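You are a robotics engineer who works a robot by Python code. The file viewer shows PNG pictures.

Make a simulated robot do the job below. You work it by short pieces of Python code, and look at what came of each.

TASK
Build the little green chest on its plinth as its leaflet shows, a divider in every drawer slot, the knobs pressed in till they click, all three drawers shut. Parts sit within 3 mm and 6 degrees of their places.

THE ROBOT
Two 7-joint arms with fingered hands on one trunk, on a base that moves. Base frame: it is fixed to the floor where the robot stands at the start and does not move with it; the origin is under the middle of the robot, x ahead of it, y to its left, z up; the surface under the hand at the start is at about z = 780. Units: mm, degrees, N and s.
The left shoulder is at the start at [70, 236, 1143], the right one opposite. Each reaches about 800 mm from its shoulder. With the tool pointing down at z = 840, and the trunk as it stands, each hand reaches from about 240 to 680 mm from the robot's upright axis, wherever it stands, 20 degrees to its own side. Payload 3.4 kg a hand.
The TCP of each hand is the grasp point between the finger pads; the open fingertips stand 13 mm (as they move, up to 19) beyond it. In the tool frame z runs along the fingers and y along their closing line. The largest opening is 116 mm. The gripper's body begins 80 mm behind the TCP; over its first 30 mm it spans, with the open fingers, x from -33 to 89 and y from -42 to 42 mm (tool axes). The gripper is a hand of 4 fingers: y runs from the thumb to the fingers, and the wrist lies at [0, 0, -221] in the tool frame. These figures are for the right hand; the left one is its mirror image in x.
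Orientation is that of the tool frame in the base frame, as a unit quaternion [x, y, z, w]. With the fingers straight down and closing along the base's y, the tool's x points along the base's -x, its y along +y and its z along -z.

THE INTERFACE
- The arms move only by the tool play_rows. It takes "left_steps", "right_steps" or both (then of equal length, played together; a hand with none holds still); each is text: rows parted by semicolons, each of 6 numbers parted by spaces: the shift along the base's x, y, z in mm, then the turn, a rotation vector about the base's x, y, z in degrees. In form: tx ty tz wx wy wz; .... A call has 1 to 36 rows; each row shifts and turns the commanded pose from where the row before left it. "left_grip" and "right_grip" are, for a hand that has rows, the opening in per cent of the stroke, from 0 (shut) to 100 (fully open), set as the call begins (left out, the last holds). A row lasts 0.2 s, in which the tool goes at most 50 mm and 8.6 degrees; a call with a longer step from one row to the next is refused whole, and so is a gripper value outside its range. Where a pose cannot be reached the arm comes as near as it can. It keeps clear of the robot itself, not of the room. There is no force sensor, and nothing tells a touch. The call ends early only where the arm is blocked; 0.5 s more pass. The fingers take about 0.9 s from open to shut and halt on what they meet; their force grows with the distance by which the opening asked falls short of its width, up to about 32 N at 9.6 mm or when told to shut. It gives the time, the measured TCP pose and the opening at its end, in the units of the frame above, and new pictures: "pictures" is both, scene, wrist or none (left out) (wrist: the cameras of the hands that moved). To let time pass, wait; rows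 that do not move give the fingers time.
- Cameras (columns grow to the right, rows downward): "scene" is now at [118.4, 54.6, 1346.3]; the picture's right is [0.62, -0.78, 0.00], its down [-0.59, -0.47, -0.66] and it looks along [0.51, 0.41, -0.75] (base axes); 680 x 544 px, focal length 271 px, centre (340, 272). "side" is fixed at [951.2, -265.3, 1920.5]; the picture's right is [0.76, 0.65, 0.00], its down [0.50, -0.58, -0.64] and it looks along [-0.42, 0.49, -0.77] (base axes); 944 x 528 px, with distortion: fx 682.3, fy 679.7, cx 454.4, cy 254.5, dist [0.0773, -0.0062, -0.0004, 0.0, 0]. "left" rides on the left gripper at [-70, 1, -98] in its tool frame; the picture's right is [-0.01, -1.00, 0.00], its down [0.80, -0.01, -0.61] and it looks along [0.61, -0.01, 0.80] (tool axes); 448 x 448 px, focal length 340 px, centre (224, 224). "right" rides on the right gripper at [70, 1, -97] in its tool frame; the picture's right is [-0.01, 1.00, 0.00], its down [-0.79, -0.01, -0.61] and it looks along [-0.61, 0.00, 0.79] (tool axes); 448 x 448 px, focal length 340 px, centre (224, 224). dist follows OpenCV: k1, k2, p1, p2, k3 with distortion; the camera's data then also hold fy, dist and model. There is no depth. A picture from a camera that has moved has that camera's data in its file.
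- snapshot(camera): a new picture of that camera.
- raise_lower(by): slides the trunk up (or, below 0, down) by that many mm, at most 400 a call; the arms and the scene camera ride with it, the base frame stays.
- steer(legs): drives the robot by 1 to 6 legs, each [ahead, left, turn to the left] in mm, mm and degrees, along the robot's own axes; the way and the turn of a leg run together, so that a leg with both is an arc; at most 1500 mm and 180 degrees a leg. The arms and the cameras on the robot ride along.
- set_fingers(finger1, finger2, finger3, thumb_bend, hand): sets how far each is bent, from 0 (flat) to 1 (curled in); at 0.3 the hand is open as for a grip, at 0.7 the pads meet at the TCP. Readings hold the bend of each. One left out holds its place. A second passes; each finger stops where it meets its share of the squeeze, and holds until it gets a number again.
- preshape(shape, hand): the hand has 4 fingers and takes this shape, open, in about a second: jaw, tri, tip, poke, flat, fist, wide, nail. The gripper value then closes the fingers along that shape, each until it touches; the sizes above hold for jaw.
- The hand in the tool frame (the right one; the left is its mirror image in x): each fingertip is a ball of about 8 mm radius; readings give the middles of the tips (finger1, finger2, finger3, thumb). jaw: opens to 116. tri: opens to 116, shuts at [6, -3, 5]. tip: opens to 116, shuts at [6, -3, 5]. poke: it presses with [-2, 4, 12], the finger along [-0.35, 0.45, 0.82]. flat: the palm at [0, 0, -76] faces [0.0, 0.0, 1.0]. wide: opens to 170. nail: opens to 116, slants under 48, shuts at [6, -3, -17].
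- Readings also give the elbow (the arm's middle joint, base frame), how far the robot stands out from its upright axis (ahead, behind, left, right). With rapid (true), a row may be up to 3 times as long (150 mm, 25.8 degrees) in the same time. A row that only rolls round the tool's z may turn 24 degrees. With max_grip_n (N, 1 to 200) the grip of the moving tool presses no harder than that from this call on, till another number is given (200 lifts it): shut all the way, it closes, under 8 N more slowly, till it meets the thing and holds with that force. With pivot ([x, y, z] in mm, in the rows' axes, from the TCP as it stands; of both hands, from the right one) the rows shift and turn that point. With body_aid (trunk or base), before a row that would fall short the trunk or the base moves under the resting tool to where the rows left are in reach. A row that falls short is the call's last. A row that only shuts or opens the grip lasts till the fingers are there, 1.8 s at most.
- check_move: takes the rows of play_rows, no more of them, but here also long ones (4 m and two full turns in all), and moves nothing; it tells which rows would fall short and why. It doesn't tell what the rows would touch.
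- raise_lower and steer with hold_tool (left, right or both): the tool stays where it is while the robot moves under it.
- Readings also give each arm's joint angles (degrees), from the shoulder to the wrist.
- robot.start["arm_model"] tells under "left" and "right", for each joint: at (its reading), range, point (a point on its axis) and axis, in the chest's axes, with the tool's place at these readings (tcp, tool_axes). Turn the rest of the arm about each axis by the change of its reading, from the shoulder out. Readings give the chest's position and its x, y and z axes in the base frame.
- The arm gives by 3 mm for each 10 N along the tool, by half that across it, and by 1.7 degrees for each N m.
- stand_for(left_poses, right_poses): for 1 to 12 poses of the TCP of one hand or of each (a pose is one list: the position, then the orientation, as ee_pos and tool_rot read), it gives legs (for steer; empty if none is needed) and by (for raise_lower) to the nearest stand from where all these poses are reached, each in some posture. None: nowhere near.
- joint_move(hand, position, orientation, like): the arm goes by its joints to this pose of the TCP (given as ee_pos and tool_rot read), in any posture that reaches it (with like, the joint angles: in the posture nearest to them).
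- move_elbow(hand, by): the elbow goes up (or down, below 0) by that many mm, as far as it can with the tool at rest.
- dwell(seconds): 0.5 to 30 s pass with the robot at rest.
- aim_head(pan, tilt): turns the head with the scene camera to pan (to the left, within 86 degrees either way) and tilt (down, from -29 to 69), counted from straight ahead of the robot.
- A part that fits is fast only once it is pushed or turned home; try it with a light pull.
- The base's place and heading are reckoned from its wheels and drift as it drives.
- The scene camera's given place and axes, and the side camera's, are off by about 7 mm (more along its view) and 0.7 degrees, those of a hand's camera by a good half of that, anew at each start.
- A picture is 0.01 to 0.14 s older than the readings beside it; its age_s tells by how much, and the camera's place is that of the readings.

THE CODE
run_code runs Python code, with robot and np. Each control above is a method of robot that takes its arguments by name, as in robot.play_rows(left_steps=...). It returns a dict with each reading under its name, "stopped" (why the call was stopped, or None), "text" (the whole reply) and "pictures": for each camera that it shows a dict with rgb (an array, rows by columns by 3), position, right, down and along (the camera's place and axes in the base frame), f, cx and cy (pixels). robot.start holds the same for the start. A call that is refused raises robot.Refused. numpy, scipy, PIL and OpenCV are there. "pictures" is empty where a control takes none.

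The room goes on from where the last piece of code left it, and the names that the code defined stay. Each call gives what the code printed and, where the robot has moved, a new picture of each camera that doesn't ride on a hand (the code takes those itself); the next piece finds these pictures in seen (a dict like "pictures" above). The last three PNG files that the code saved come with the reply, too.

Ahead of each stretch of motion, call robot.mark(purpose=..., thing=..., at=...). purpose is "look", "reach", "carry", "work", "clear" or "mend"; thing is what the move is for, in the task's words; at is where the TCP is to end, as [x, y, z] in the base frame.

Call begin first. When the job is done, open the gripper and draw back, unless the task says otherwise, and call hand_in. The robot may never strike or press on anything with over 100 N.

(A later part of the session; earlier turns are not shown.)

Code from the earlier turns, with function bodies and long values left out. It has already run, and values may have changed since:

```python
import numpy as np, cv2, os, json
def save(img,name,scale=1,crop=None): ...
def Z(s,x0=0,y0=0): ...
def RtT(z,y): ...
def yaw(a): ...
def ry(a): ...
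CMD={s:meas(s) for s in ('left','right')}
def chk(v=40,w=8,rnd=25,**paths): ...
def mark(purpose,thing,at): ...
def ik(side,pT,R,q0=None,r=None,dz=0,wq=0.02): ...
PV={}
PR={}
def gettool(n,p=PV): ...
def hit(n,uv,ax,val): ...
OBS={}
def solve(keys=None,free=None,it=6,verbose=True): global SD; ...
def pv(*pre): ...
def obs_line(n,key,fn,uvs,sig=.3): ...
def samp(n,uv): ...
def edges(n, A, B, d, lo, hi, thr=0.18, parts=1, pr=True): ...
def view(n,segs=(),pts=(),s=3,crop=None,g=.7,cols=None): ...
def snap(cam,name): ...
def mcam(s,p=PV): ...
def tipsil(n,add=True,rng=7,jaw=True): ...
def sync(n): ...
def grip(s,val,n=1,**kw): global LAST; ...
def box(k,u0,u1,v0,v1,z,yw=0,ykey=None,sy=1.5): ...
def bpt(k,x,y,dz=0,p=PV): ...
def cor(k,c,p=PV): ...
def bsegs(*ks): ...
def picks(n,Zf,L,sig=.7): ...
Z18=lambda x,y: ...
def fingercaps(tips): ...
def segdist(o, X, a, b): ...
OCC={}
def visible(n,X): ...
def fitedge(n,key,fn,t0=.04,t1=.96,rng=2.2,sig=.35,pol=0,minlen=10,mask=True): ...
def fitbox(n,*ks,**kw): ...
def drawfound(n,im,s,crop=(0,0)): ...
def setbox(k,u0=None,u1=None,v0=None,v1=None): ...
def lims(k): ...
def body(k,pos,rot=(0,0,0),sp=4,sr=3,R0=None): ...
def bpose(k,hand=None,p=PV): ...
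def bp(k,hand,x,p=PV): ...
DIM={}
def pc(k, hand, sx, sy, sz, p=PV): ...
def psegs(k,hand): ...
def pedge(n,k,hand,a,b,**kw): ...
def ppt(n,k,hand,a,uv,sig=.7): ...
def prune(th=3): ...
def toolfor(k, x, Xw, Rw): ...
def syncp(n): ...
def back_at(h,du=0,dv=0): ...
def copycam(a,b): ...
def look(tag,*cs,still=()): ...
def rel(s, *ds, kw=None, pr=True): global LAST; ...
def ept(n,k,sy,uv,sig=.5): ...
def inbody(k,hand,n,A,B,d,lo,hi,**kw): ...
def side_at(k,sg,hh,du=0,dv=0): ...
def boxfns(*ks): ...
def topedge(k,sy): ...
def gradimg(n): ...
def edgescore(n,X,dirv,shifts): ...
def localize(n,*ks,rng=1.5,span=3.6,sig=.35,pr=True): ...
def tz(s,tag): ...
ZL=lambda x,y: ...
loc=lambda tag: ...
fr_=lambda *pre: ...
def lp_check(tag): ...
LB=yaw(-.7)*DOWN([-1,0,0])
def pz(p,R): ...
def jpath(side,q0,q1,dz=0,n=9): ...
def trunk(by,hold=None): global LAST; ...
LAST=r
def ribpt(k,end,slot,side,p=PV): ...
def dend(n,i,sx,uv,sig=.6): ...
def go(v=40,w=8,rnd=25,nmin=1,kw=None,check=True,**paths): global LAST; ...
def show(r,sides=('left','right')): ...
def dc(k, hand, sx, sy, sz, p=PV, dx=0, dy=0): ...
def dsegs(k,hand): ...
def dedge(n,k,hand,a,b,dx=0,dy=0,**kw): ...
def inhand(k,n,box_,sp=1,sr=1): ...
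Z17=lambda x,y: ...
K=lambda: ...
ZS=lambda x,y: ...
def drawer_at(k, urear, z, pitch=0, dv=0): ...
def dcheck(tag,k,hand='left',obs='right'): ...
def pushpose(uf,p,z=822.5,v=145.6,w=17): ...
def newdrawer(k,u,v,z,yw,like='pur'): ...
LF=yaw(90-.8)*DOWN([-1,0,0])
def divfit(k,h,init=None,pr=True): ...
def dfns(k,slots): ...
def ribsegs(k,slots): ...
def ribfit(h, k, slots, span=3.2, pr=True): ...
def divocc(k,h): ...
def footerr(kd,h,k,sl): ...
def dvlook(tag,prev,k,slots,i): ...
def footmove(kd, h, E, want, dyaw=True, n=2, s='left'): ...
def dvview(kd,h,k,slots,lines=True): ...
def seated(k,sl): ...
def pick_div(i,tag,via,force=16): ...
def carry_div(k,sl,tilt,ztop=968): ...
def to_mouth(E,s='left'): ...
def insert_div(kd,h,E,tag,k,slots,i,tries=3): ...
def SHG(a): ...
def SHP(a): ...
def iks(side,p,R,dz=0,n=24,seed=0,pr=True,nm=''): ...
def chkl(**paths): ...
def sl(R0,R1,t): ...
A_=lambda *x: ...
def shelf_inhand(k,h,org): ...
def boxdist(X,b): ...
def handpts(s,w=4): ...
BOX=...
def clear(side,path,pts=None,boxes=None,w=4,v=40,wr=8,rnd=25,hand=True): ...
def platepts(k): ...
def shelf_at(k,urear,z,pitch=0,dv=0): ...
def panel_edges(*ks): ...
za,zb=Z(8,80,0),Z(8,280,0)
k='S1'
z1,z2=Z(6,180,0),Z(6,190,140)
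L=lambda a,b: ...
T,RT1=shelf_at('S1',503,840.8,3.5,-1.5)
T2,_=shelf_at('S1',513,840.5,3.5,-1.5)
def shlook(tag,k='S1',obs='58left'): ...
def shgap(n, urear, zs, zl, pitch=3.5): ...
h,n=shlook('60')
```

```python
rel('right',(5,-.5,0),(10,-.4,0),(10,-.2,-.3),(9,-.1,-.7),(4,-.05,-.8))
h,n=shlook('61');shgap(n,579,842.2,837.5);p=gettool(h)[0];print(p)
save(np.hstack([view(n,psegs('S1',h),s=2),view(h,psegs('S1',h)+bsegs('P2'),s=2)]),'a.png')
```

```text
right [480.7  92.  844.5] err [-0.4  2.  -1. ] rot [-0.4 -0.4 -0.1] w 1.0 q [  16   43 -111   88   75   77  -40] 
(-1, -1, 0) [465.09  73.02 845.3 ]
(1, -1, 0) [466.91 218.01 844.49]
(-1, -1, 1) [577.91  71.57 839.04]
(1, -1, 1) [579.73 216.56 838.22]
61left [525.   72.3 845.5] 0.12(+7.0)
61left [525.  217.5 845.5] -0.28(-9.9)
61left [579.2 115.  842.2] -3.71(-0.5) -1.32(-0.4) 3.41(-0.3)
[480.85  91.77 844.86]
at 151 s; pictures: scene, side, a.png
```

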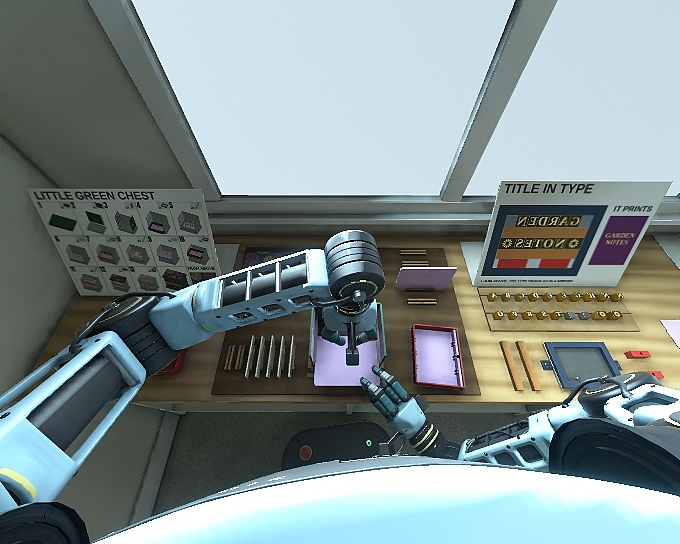

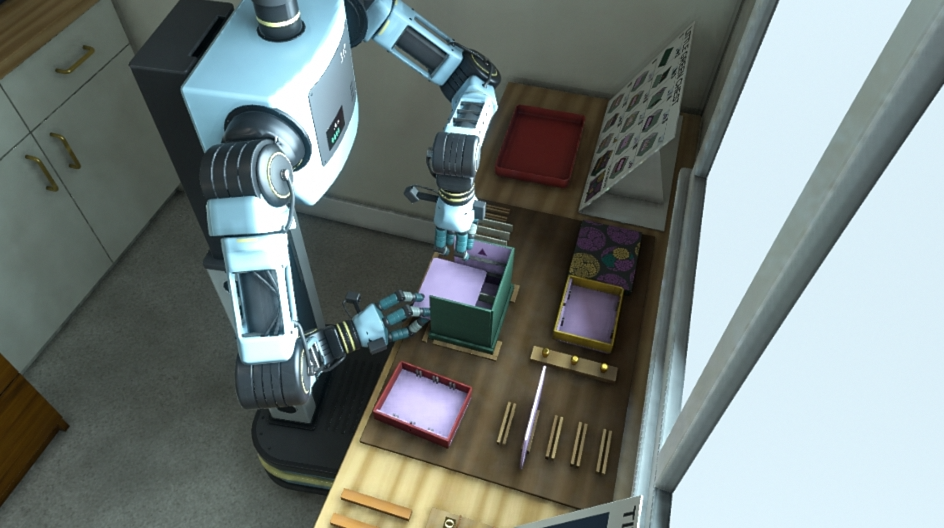

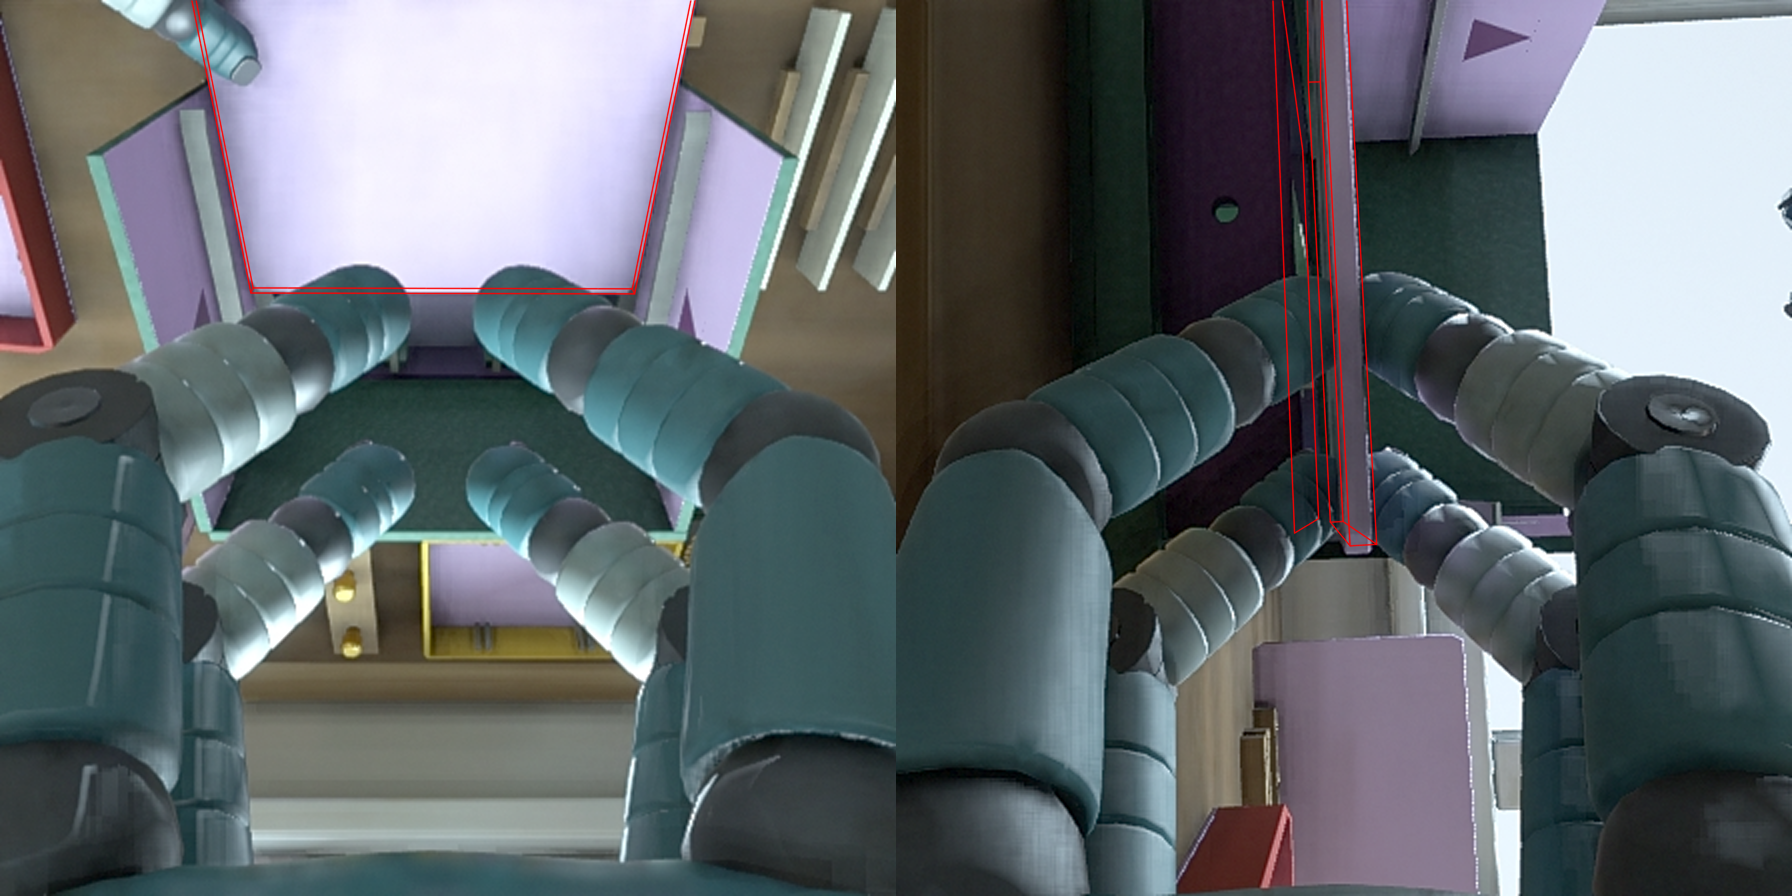

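```python
mark('clear','shelf',CMD['right'][0]+[0,0,-3])
rel('right',(0,0,-1,-.8,.9,0),(0,0,-1,-1.2,1.4,0),(0,0,-1,-1.2,1.4,0),(0,0,0),kw=dict(right_grip=13))
look('62','right','left',still={'left':'58left'});h,n='62right','62left';OCC[h]=[];OCC[n]=[]
print(gettool(h)[0],LAST['right_fingertips'])
def shelf_world(k,uf,z,v=145.4,yw=-.7):
    DIM[k]='SH';body(k,[uf,v,z+2],R0=(yaw(yw)*RtT([1,0,0],[0,0,1])).as_matrix(),sp=(3,2,1.5),sr=(1,1,1))
shelf_world('W1',466,837.5)
save(np.hstack([view(n,psegs('W1',None),s=2),view(h,psegs('W1',None)+bsegs('P2'),s=2)]),'a.png')
```

```text
right [482.5  91.8 841.2] err [ 1.5  1.9 -1.3] rot [-0.1 -0.3 -0.1] w 16.3 q [  16   45 -110   93   79   72  -43] 
[482.06  91.65 841.76] [[18.7, 14.5, 4.2], [-18.9, 15.2, 4.7], [-19.2, -15.4, 5.0], [19.4, -16.2, 4.2]]
at 152 s; pictures: scene, side, a.png
```

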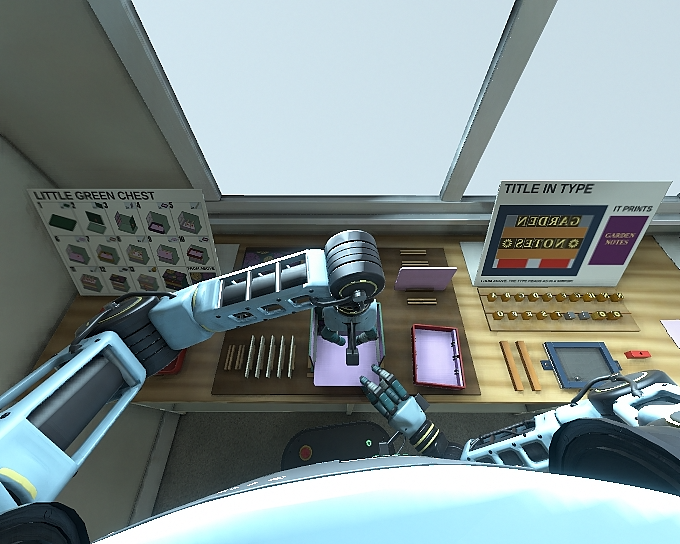

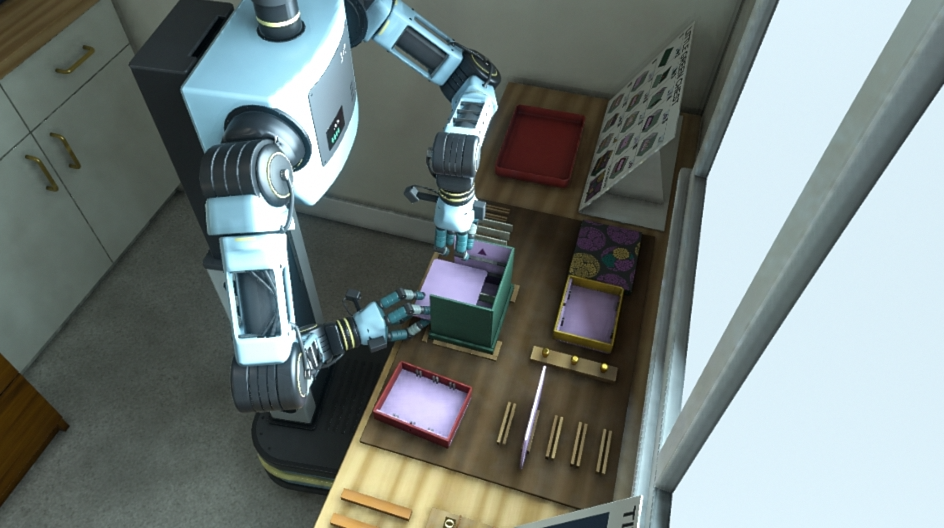

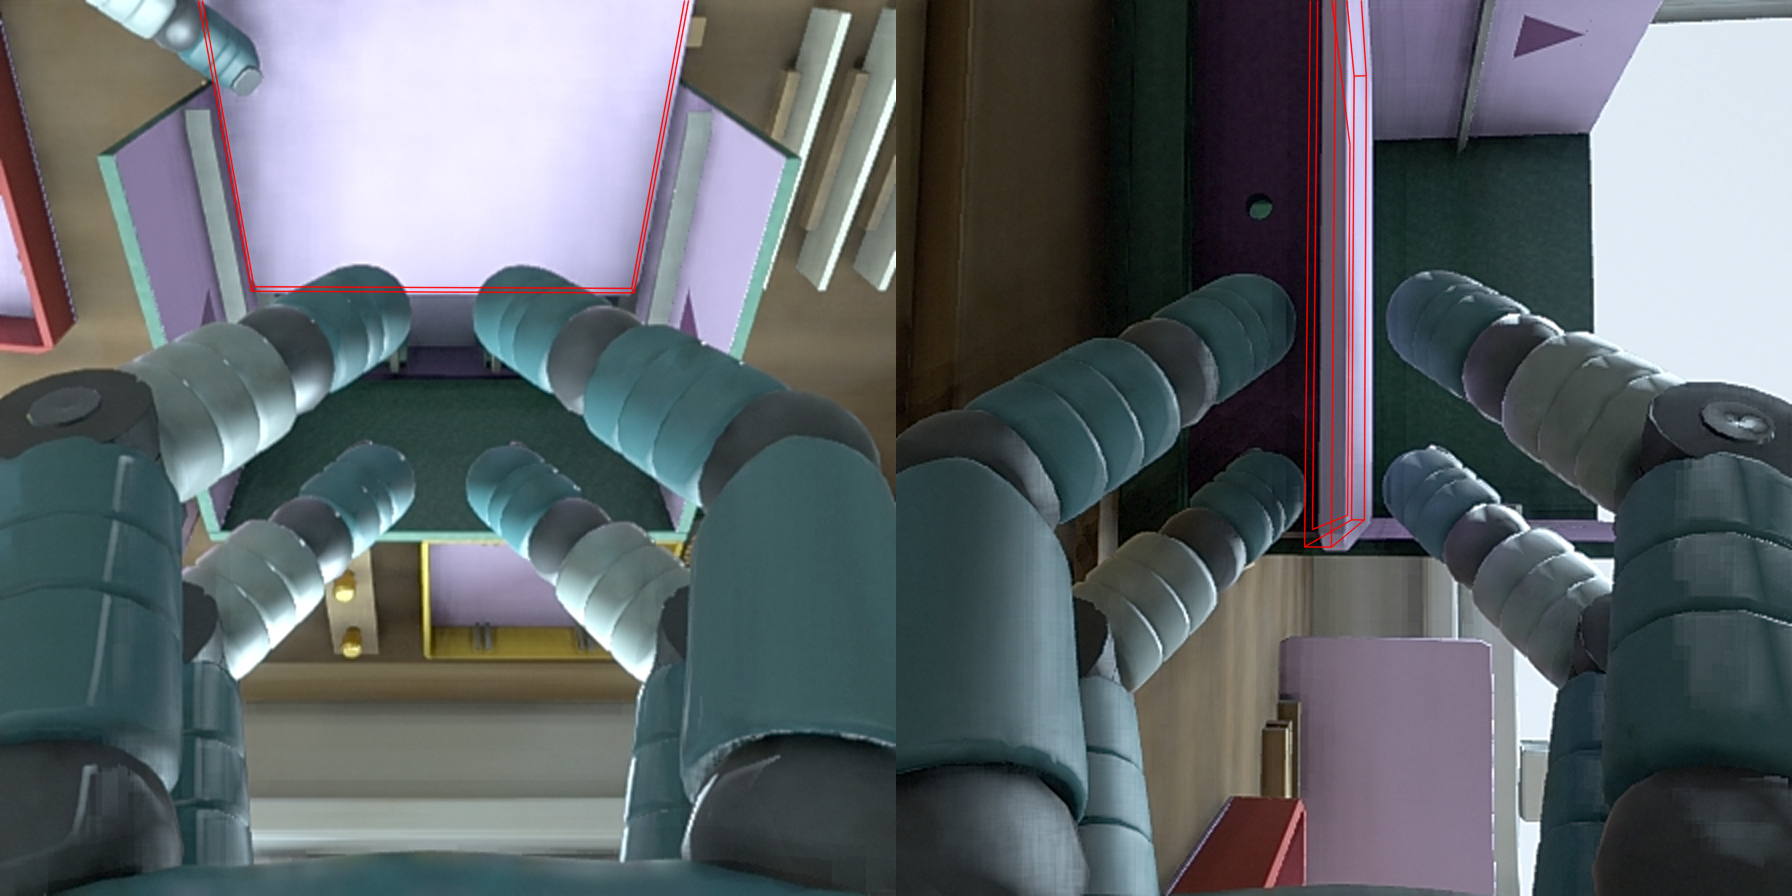

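```python
sync(h);p0,R0=CMD['right'];tipL=np.array([-19.1,-15.5,4.6])
def tip_at(X,R,t=tipL): return np.asarray(X,float)-R.apply(t)
print(p0+R0.apply(tipL),p0+R0.apply([19,-15.5,4.6]))
a=tip_at([450,146,841],R0);b=tip_at([492,145.6,841],R0)
mark('reach','shelf',a)
path=[(p0+[-30,-4,0],R0),(p0+[-50,0,1],R0),(A_(p0[0]-52,p0[1]+38,a[2]),R0),(a,R0)]
clear('right',path,boxes={'shelf':(465,579,73,218,838.5,843),'mat':BOX['mat']},w=15,rnd=14,v=25)
```

```text
[497.07  80.1  825.4 ] [472.01 108.77 826.65]
7 rows {'shelf': [(4, 0.0)], 'mat': [(5, 0.0)]}
at 152 s; pictures: none, as the robot has not moved
```

```python
go(right=path,v=25,rnd=14)
mark('work','shelf',b)
go(right=[(b,R0)],v=10)
look('63','right','left',still={'left':'58left'});h,n='63right','63left';OCC[h]=[];OCC[n]=[]
p,R=gettool(h);print(p,p+R@tipL)
edges(n,[500,90,842],[500.4,120,842],[1,0,0],-8,8,thr=.3);edges(n,[501,170,842],[501.4,205,842],[1,0,0],-8,8,thr=.3)
shelf_world('W1',500,838)
save(np.hstack([view(n,psegs('W1',None),s=2),view(h,psegs('W1',None)+bsegs('P2'),s=2)]),'a.png')
```

```text
right [434.5 159.5 856.8] err [-0.5  1.9 -0.6] rot [-0.1 -0.  -0. ] w 15.7 q [  11   36 -109   94   81   73  -55] 
right [474.3 156.9 857.7] err [-2.7 -0.2  0.3] rot [-0.1 -0.1  0.1] w 15.8 q [  15   38 -108   96   84   69  -52] 
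[475.18 157.08 857.33] [490.19 145.55 840.95]
63left [500.2 105.  842. ] -2.37(+14.6)
63left [501.2 187.5 842. ] -1.66(+15.1)
at 156 s; pictures: scene, side, a.png
```

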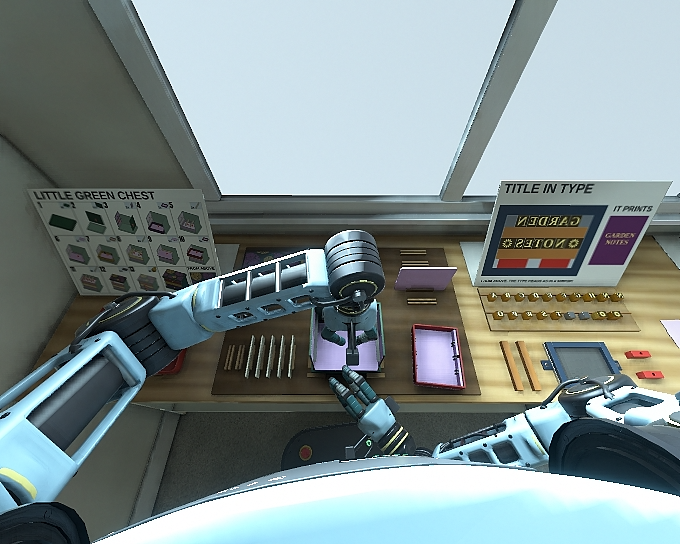

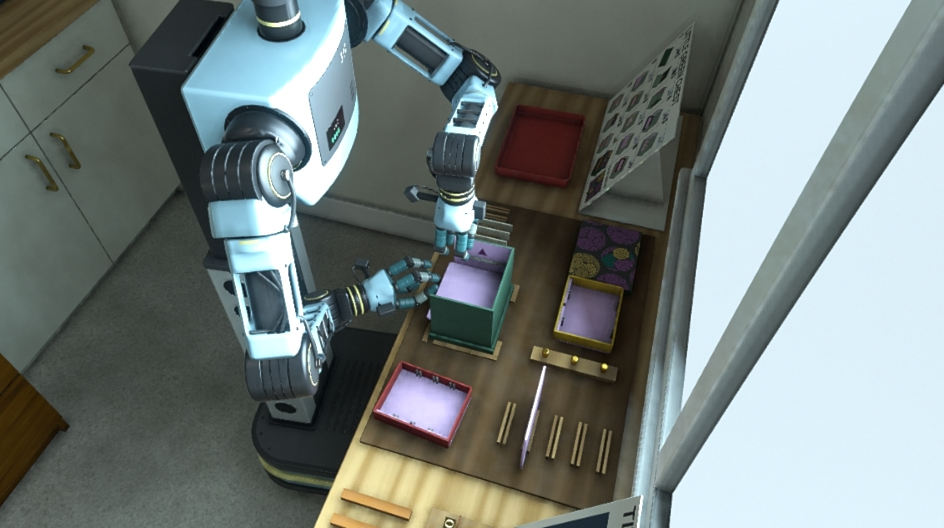

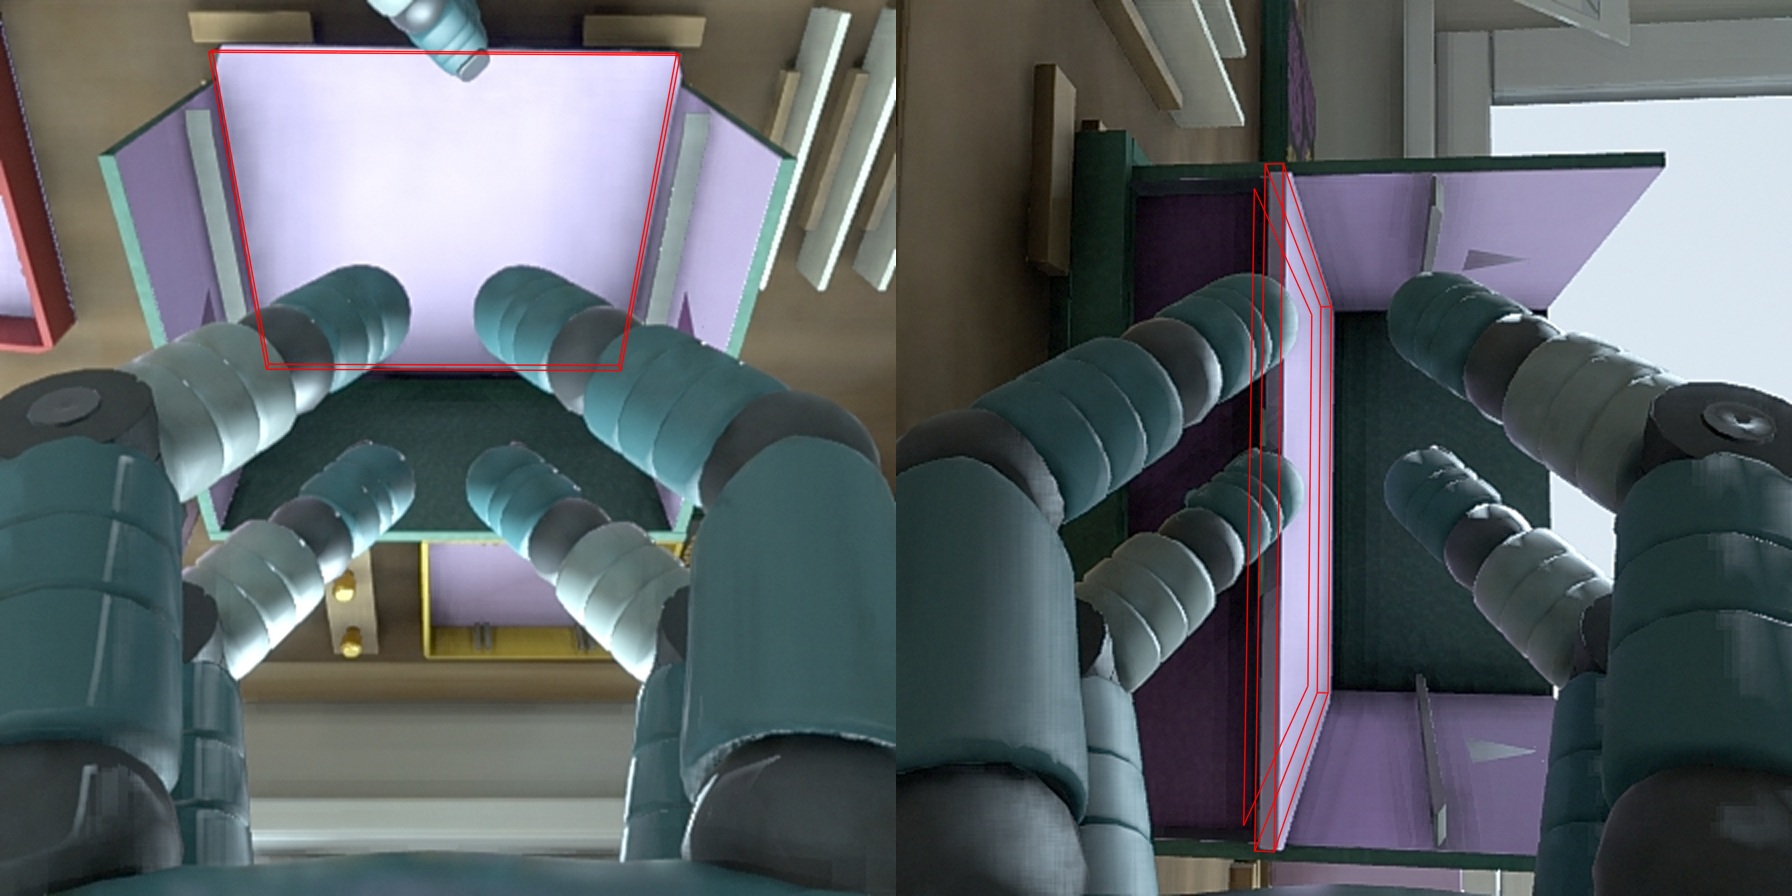

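```python
mark('work','shelf',CMD['right'][0]+[10.7,0,0])
rel('right',(3,0,0),(4.5,-.1,0),(2.2,0,0),(1,0,0))
look('64','right','left',still={'left':'58left'});h,n='64right','64left';OCC[h]=[];OCC[n]=[]
p,R=gettool(h);print(p,p+R@tipL)
edges(n,[509,90,842],[509.4,120,842],[1,0,0],-8,8,thr=.3);edges(n,[510,170,842],[510.4,205,842],[1,0,0],-8,8,thr=.3)
shelf_world('W1',509.3,838)
save(np.hstack([view(n,psegs('W1',None),s=2),view(h,s=2)]),'a.png')
save(np.hstack([view(h,s=8,crop=(175,55,290,150),g=.55),view(h,s=8,crop=(170,353,290,448),g=.55)]),'b.png')
```

```text
right [485.5 157.1 856.5] err [-2.2  0.  -0.9] rot [-0.1 -0.1  0.1] w 15.8 q [  16   38 -107   95   84   68  -52] 
[485.69 157.51 857.05] [500.74 146.   840.71]
64left [509.2 105.  842. ] -7.22(-4.9) -6.49(+3.8) -0.18(+12.6)
64left [510.2 187.5 842. ] -0.13(+12.3)
at 157 s; pictures: scene, side, a.png, b.png
```

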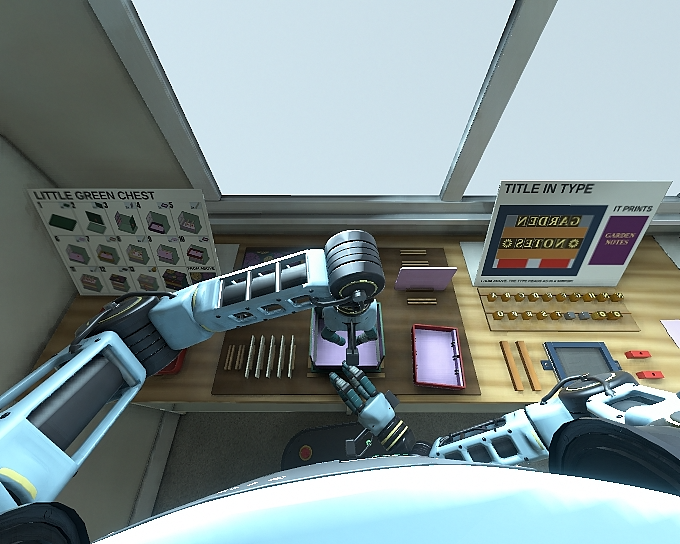

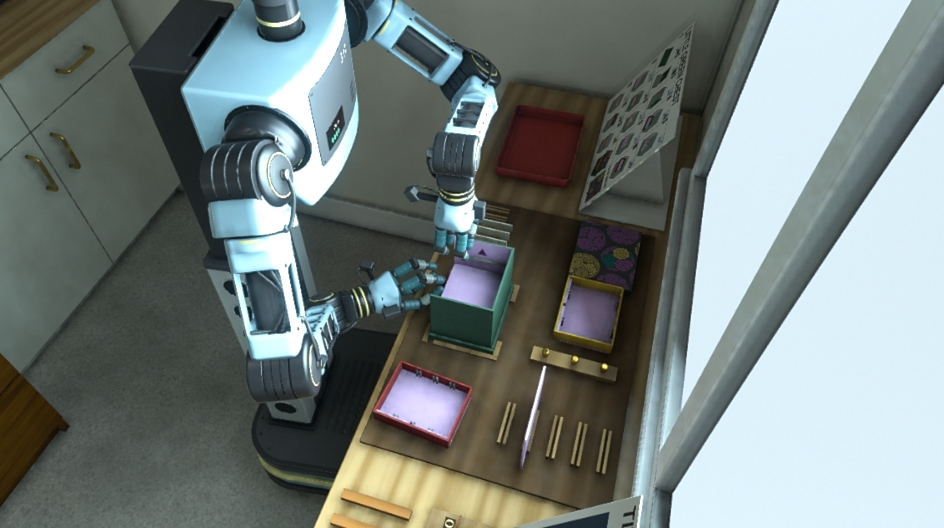

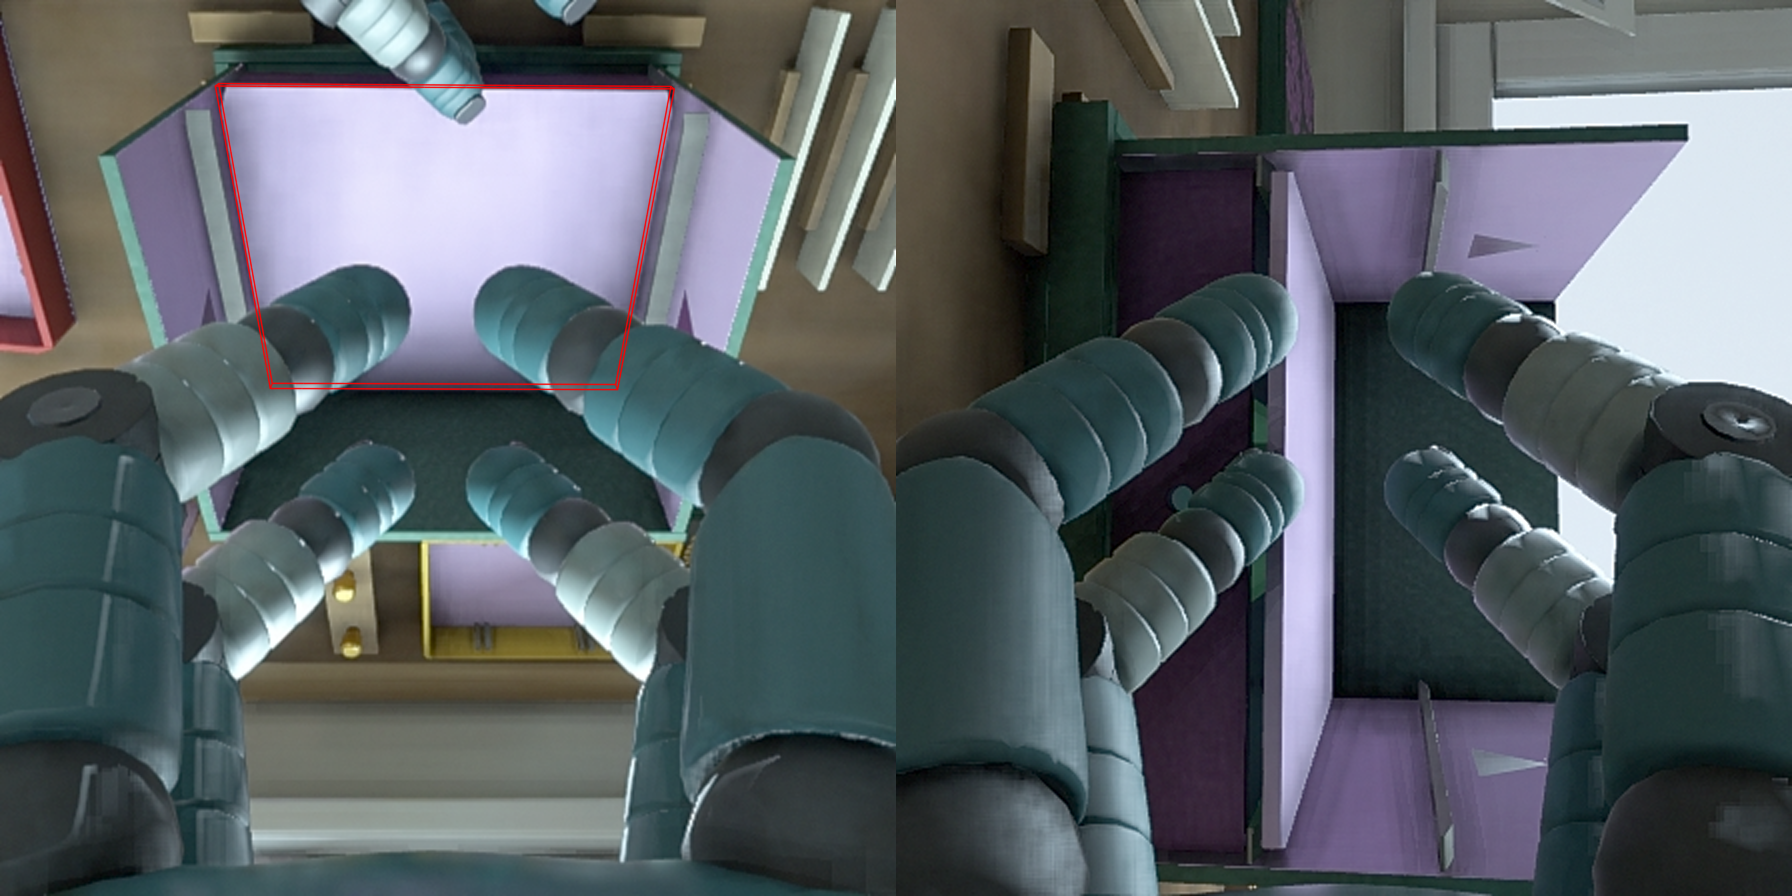

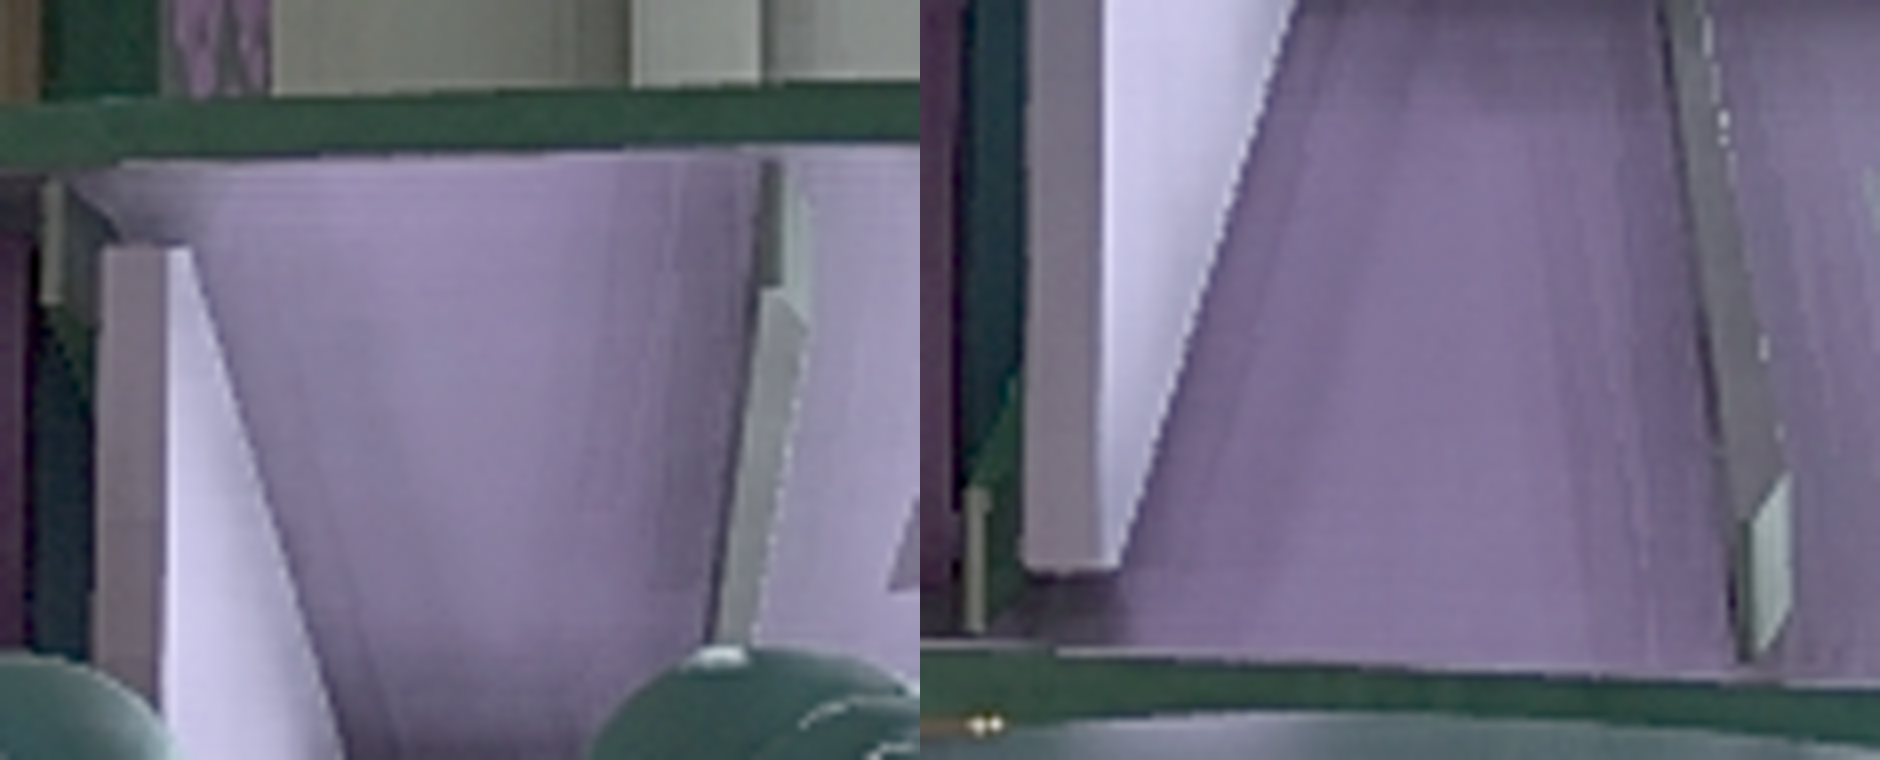

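```python
za,zb=Z(8,175,55),Z(8,170,353)
U=lambda v:509.15+(v-145)*.0105
for nm,pt,u in (('L low bot',za(42,240),509.85),('L low top',za(64,240),509.85),('L up bot',za(761,225),509.85),('L up top',za(782,225),509.85),('L up ramp',za(808,322),515.),('sh top L',za(168,300),510.3),('sh bot L',za(102,300),510.3),('sh L end',za(135,247),510.3),
                ('R low bot',zb(966-920,560),508.45),('R low top',zb(987-920,560),508.45),('R up bot',zb(1738-920,590),508.45),('R up top',zb(1753-920,590),508.45),('sh top R',zb(1100-920,520),508.7),('sh bot R',zb(1025-920,520),508.7),('sh R end',zb(1060-920,571),508.7),
                ('LP in@842',za(150,162),508.1),('LP in@873',za(760,147),508.1),('RP in@842',zb(1090-920,651),506.5),('RP in@873',zb(1740-920,682),506.5),('P top L',za(25,400),511.2),('P top R',zb(955-920,400),509.8)):
    print(nm,hit(h,pt,'u',u))
pv('DR.')
ims=[view('57right',s=7,crop=(60,50,125,180),g=.7),view('61right',s=7,crop=(130,385,215,448),g=.6),view('58right',s=7,crop=(135,350,215,448),g=.6)]
Hh=max(i.shape[0] for i in ims);save(np.hstack([np.pad(i,((0,Hh-i.shape[0]),(0,0),(0,0))) for i in ims]),'a.png')
save(np.hstack([view('35right',s=2),view('32right',s=2)]),'b.png')
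```

```text
L low bot [509.85 216.32 836.18]
L low top [509.85 216.28 837.38]
L up bot [509.85 216.03 874.93]
L up top [509.85 216.   876.04]
L up ramp [515.   212.96 877.81]
sh top L [510.3  213.   843.04]
sh bot L [510.3  213.09 839.43]
sh L end [510.3 216.  841.2]
R low bot [508.45  74.94 836.57]
R low top [508.45  74.98 837.65]
R up bot [508.45  75.15 875.4 ]
R up top [508.45  75.18 876.14]
sh top R [508.7   77.06 843.36]
sh bot R [508.7   76.9  839.52]
sh R end [508.7   74.47 841.35]
LP in@842 [508.1  219.59 842.34]
LP in@873 [508.1  219.41 874.77]
RP in@842 [506.5   71.83 843.29]
RP in@873 [506.5   71.81 875.36]
P top L [511.2  208.02 835.08]
P top R [509.8   82.17 835.6 ]
DR.h=29.89  DR.wall=3.80  DR.strip=8.82  DR.sz=-6.43  DR.fl=-24.15  DR.side=3.25
at 157 s; pictures: a.png, b.png
```

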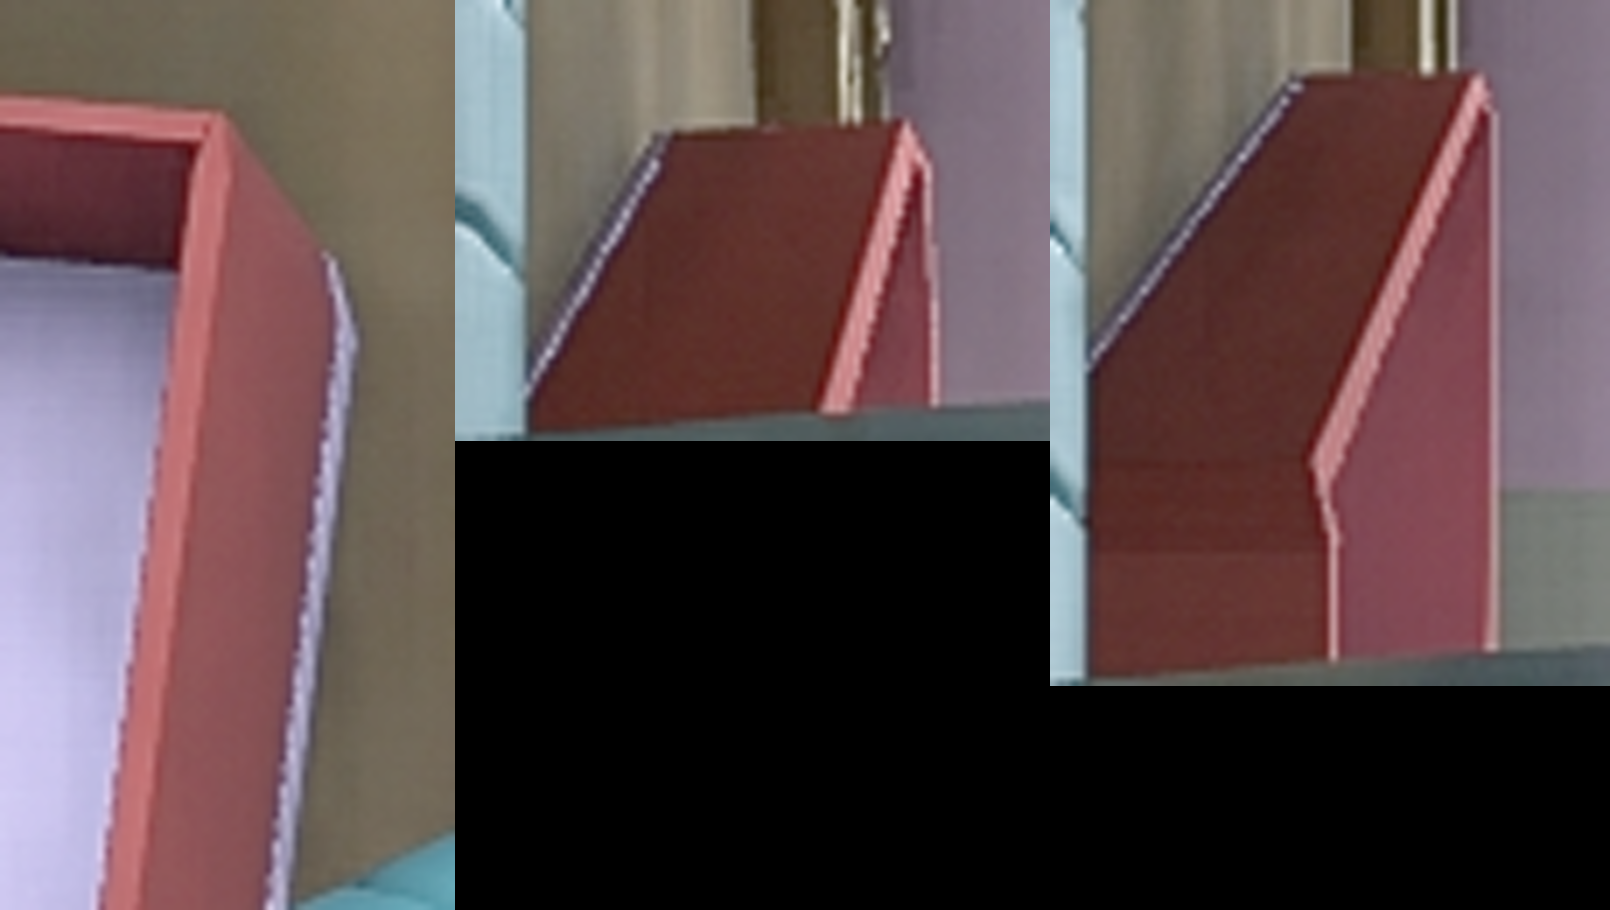

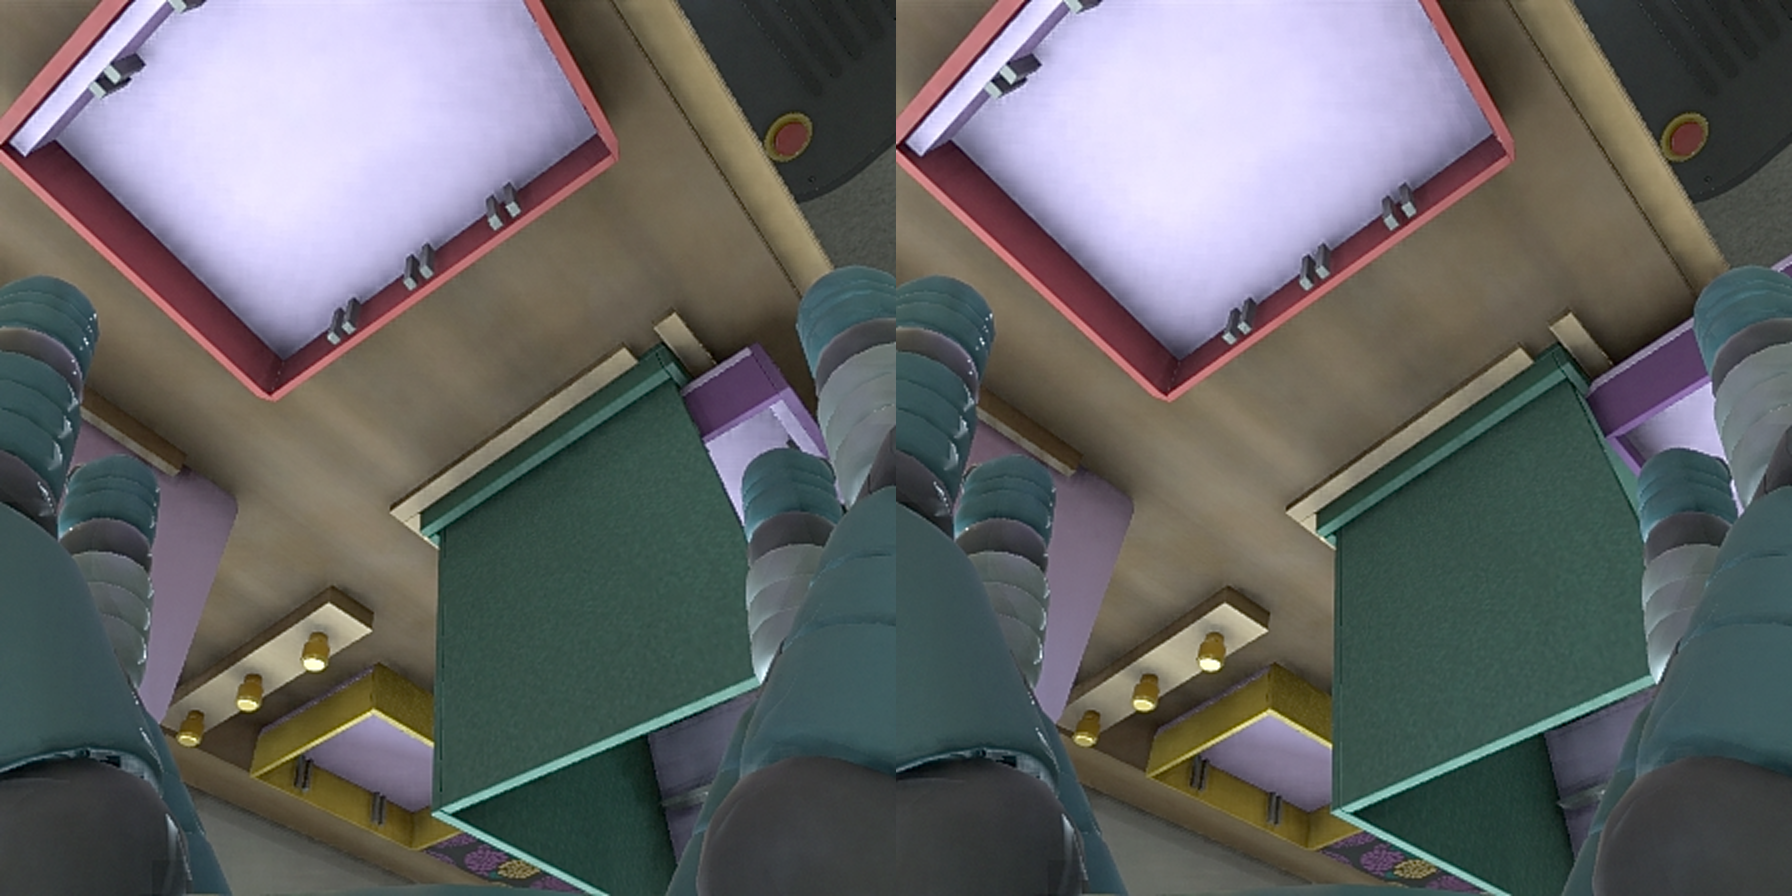

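```python
print(LB.apply([-70,0,-98]),LB.apply([0,1,0]));pv('yel.','pur.')
sync('64right');pR,RR_=CMD['right'];RV=SHP(92);ROBS=A_(425,10,888)
RY=yaw(PV['yel.y'])*ry(-1)*LB;GY=bpt('yel',-55.8+4.4,0,-7);print(GY,RY.apply([0,0,-221]))
pathR=[(pR+[-35,-10,2],RR_),(A_(425,80,880),sl(RR_,RV,.5)),(ROBS,RV)]
pathL=[(A_(660,180,985),sl(LF,RY,.6)),(GY+[0,0,160],RY),(GY+[0,0,110],RY)]
clear('right',pathR,w=52);clear('left',pathL,w=17);chk(left=pathL,right=pathR)
for dz in (-60,-80): print(ik('left',GY,RY,q0=[60,10,-80,60,-120,80,80],dz=dz))
print(ik('right',ROBS,RV),ik('right',ROBS,RV,dz=-80))
```

```text
[ 0.86 69.99 98.  ] [-1.    0.01  0.  ]
yel.u=792.44  yel.v=202.22  yel.a=56.33  yel.b=72.77  yel.z=817.08  yel.y=-0.58
pur.u=674.27  pur.v=378.17  pur.a=55.90  pur.b=72.33  pur.z=816.83  pur.y=-0.82  pur.s=22.16
[741.05 202.74 810.08] [ -3.86   0.04 220.97]
10 rows {'cab': [(-8, 0.0)], 'red': [(15, 10.0)], 'mat': [(9, 0.0)]}
15 rows {}
15 rows: every row is in reach
left fingertips at the last pose, as now bent (base frame): [[582.0, 491.0, 915.0], [597.0, 456.0, 915.0], [621.0, 465.0, 916.0], [607.0, 500.0, 915.0]]
right fingertips at the last pose, as now bent (base frame): [[368.0, 173.0, 904.0], [402.0, 190.0, 905.0], [402.0, 189.0, 873.0], [368.0, 173.0, 874.0]]
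(array([  62.67,   -4.17,  -81.91,   42.64, -116.53,   75.87,   40.  ]), np.float64(0.021156765634283235), array([ 500.07,  375.56, 1113.75]))
(array([  64.22,   -2.06,  -81.48,   47.4 , -115.91,   78.54,   41.97]), np.float64(0.016237617268226992), array([ 503.56,  386.03, 1099.89]))
(array([  54.72,   58.84, -144.  ,   91.23,   31.28,   71.43,   -5.57]), np.float64(0.020407022955671712), array([ 449.01, -284.21, 1183.62])) (array([  36.58,   82.99, -109.67,  111.29,    7.88,   60.78,   13.32]), np.float64(0.030769773538539866), array([ 368.87, -336.99, 1158.37]))
at 157 s; pictures: scene, side
```

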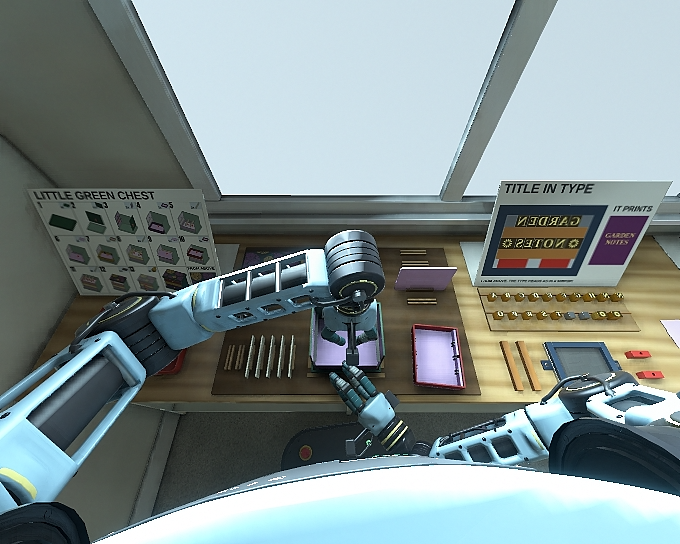

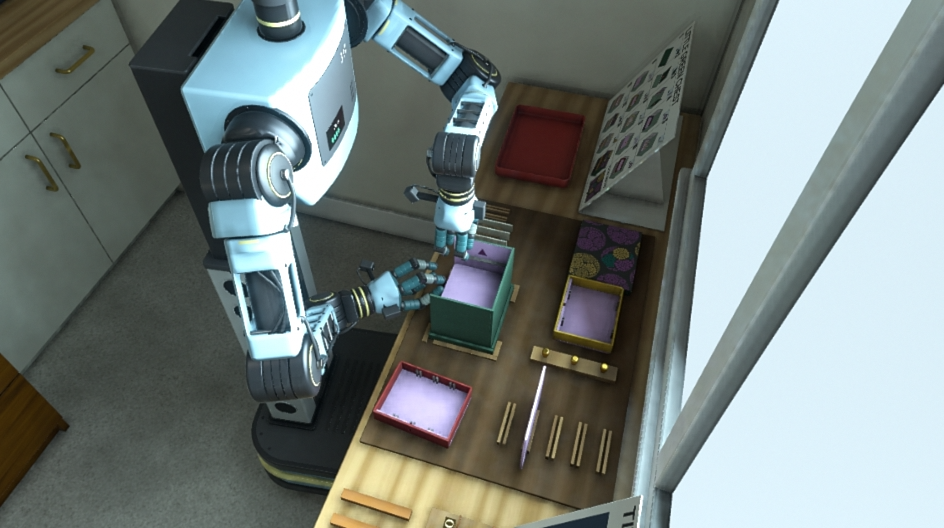

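```python
ROBS=A_(420,10,890);pathR[-1]=(ROBS,RV);pathL[-1]=(GY+[0,0,102],RY)
mark('reach','yellow drawer',GY+[0,0,32])
go(left=pathL,right=pathR,v=40,kw=dict(left_grip=16,max_grip_n=200))
trunk(-70,hold='right')
look('65','left','right');h='65left';OCC[h]=[]
localize(h,'yel','hold','lid:r',pr=True)
save(np.hstack([drawfound(h,view(h,bsegs('yel'),s=2),2),view('65right',s=2)]),'a.png')
```

```text
left [742.1 198.9 911.4] err [ 1.1 -3.8 -0.7] rot [-0.1 -0.   0.1] w 17.6 q [  67    0  -83   52 -114   81   45] 
right [419.4  10.  889.6] err [-0.6 -0.  -0.4] rot [-0.2  0.  -0.1] w 15.8 q [  40   66 -123   93   19   67    1] 
left [741.3 201.1 842.8] err [ 0.3 -1.6  0.7] rot [-0.1 -0.   0.1] w 17.6 q [  67    0  -82   53 -114   81   45] 
right [420.    9.4 891.1] err [-0.  -0.6  1.1] rot [-0.3 -0.  -0.2] w 15.8 q [  48   81 -124  110   11   61    9] 
65left ['yel:f', 'yel:r', 'hold:f', 'hold:l', 'hold:r'] rms 0.69 shift [ 0.62 -0.14 -0.23] [742.55 200.61 842.  ]
at 162 s; pictures: scene, side, a.png
```

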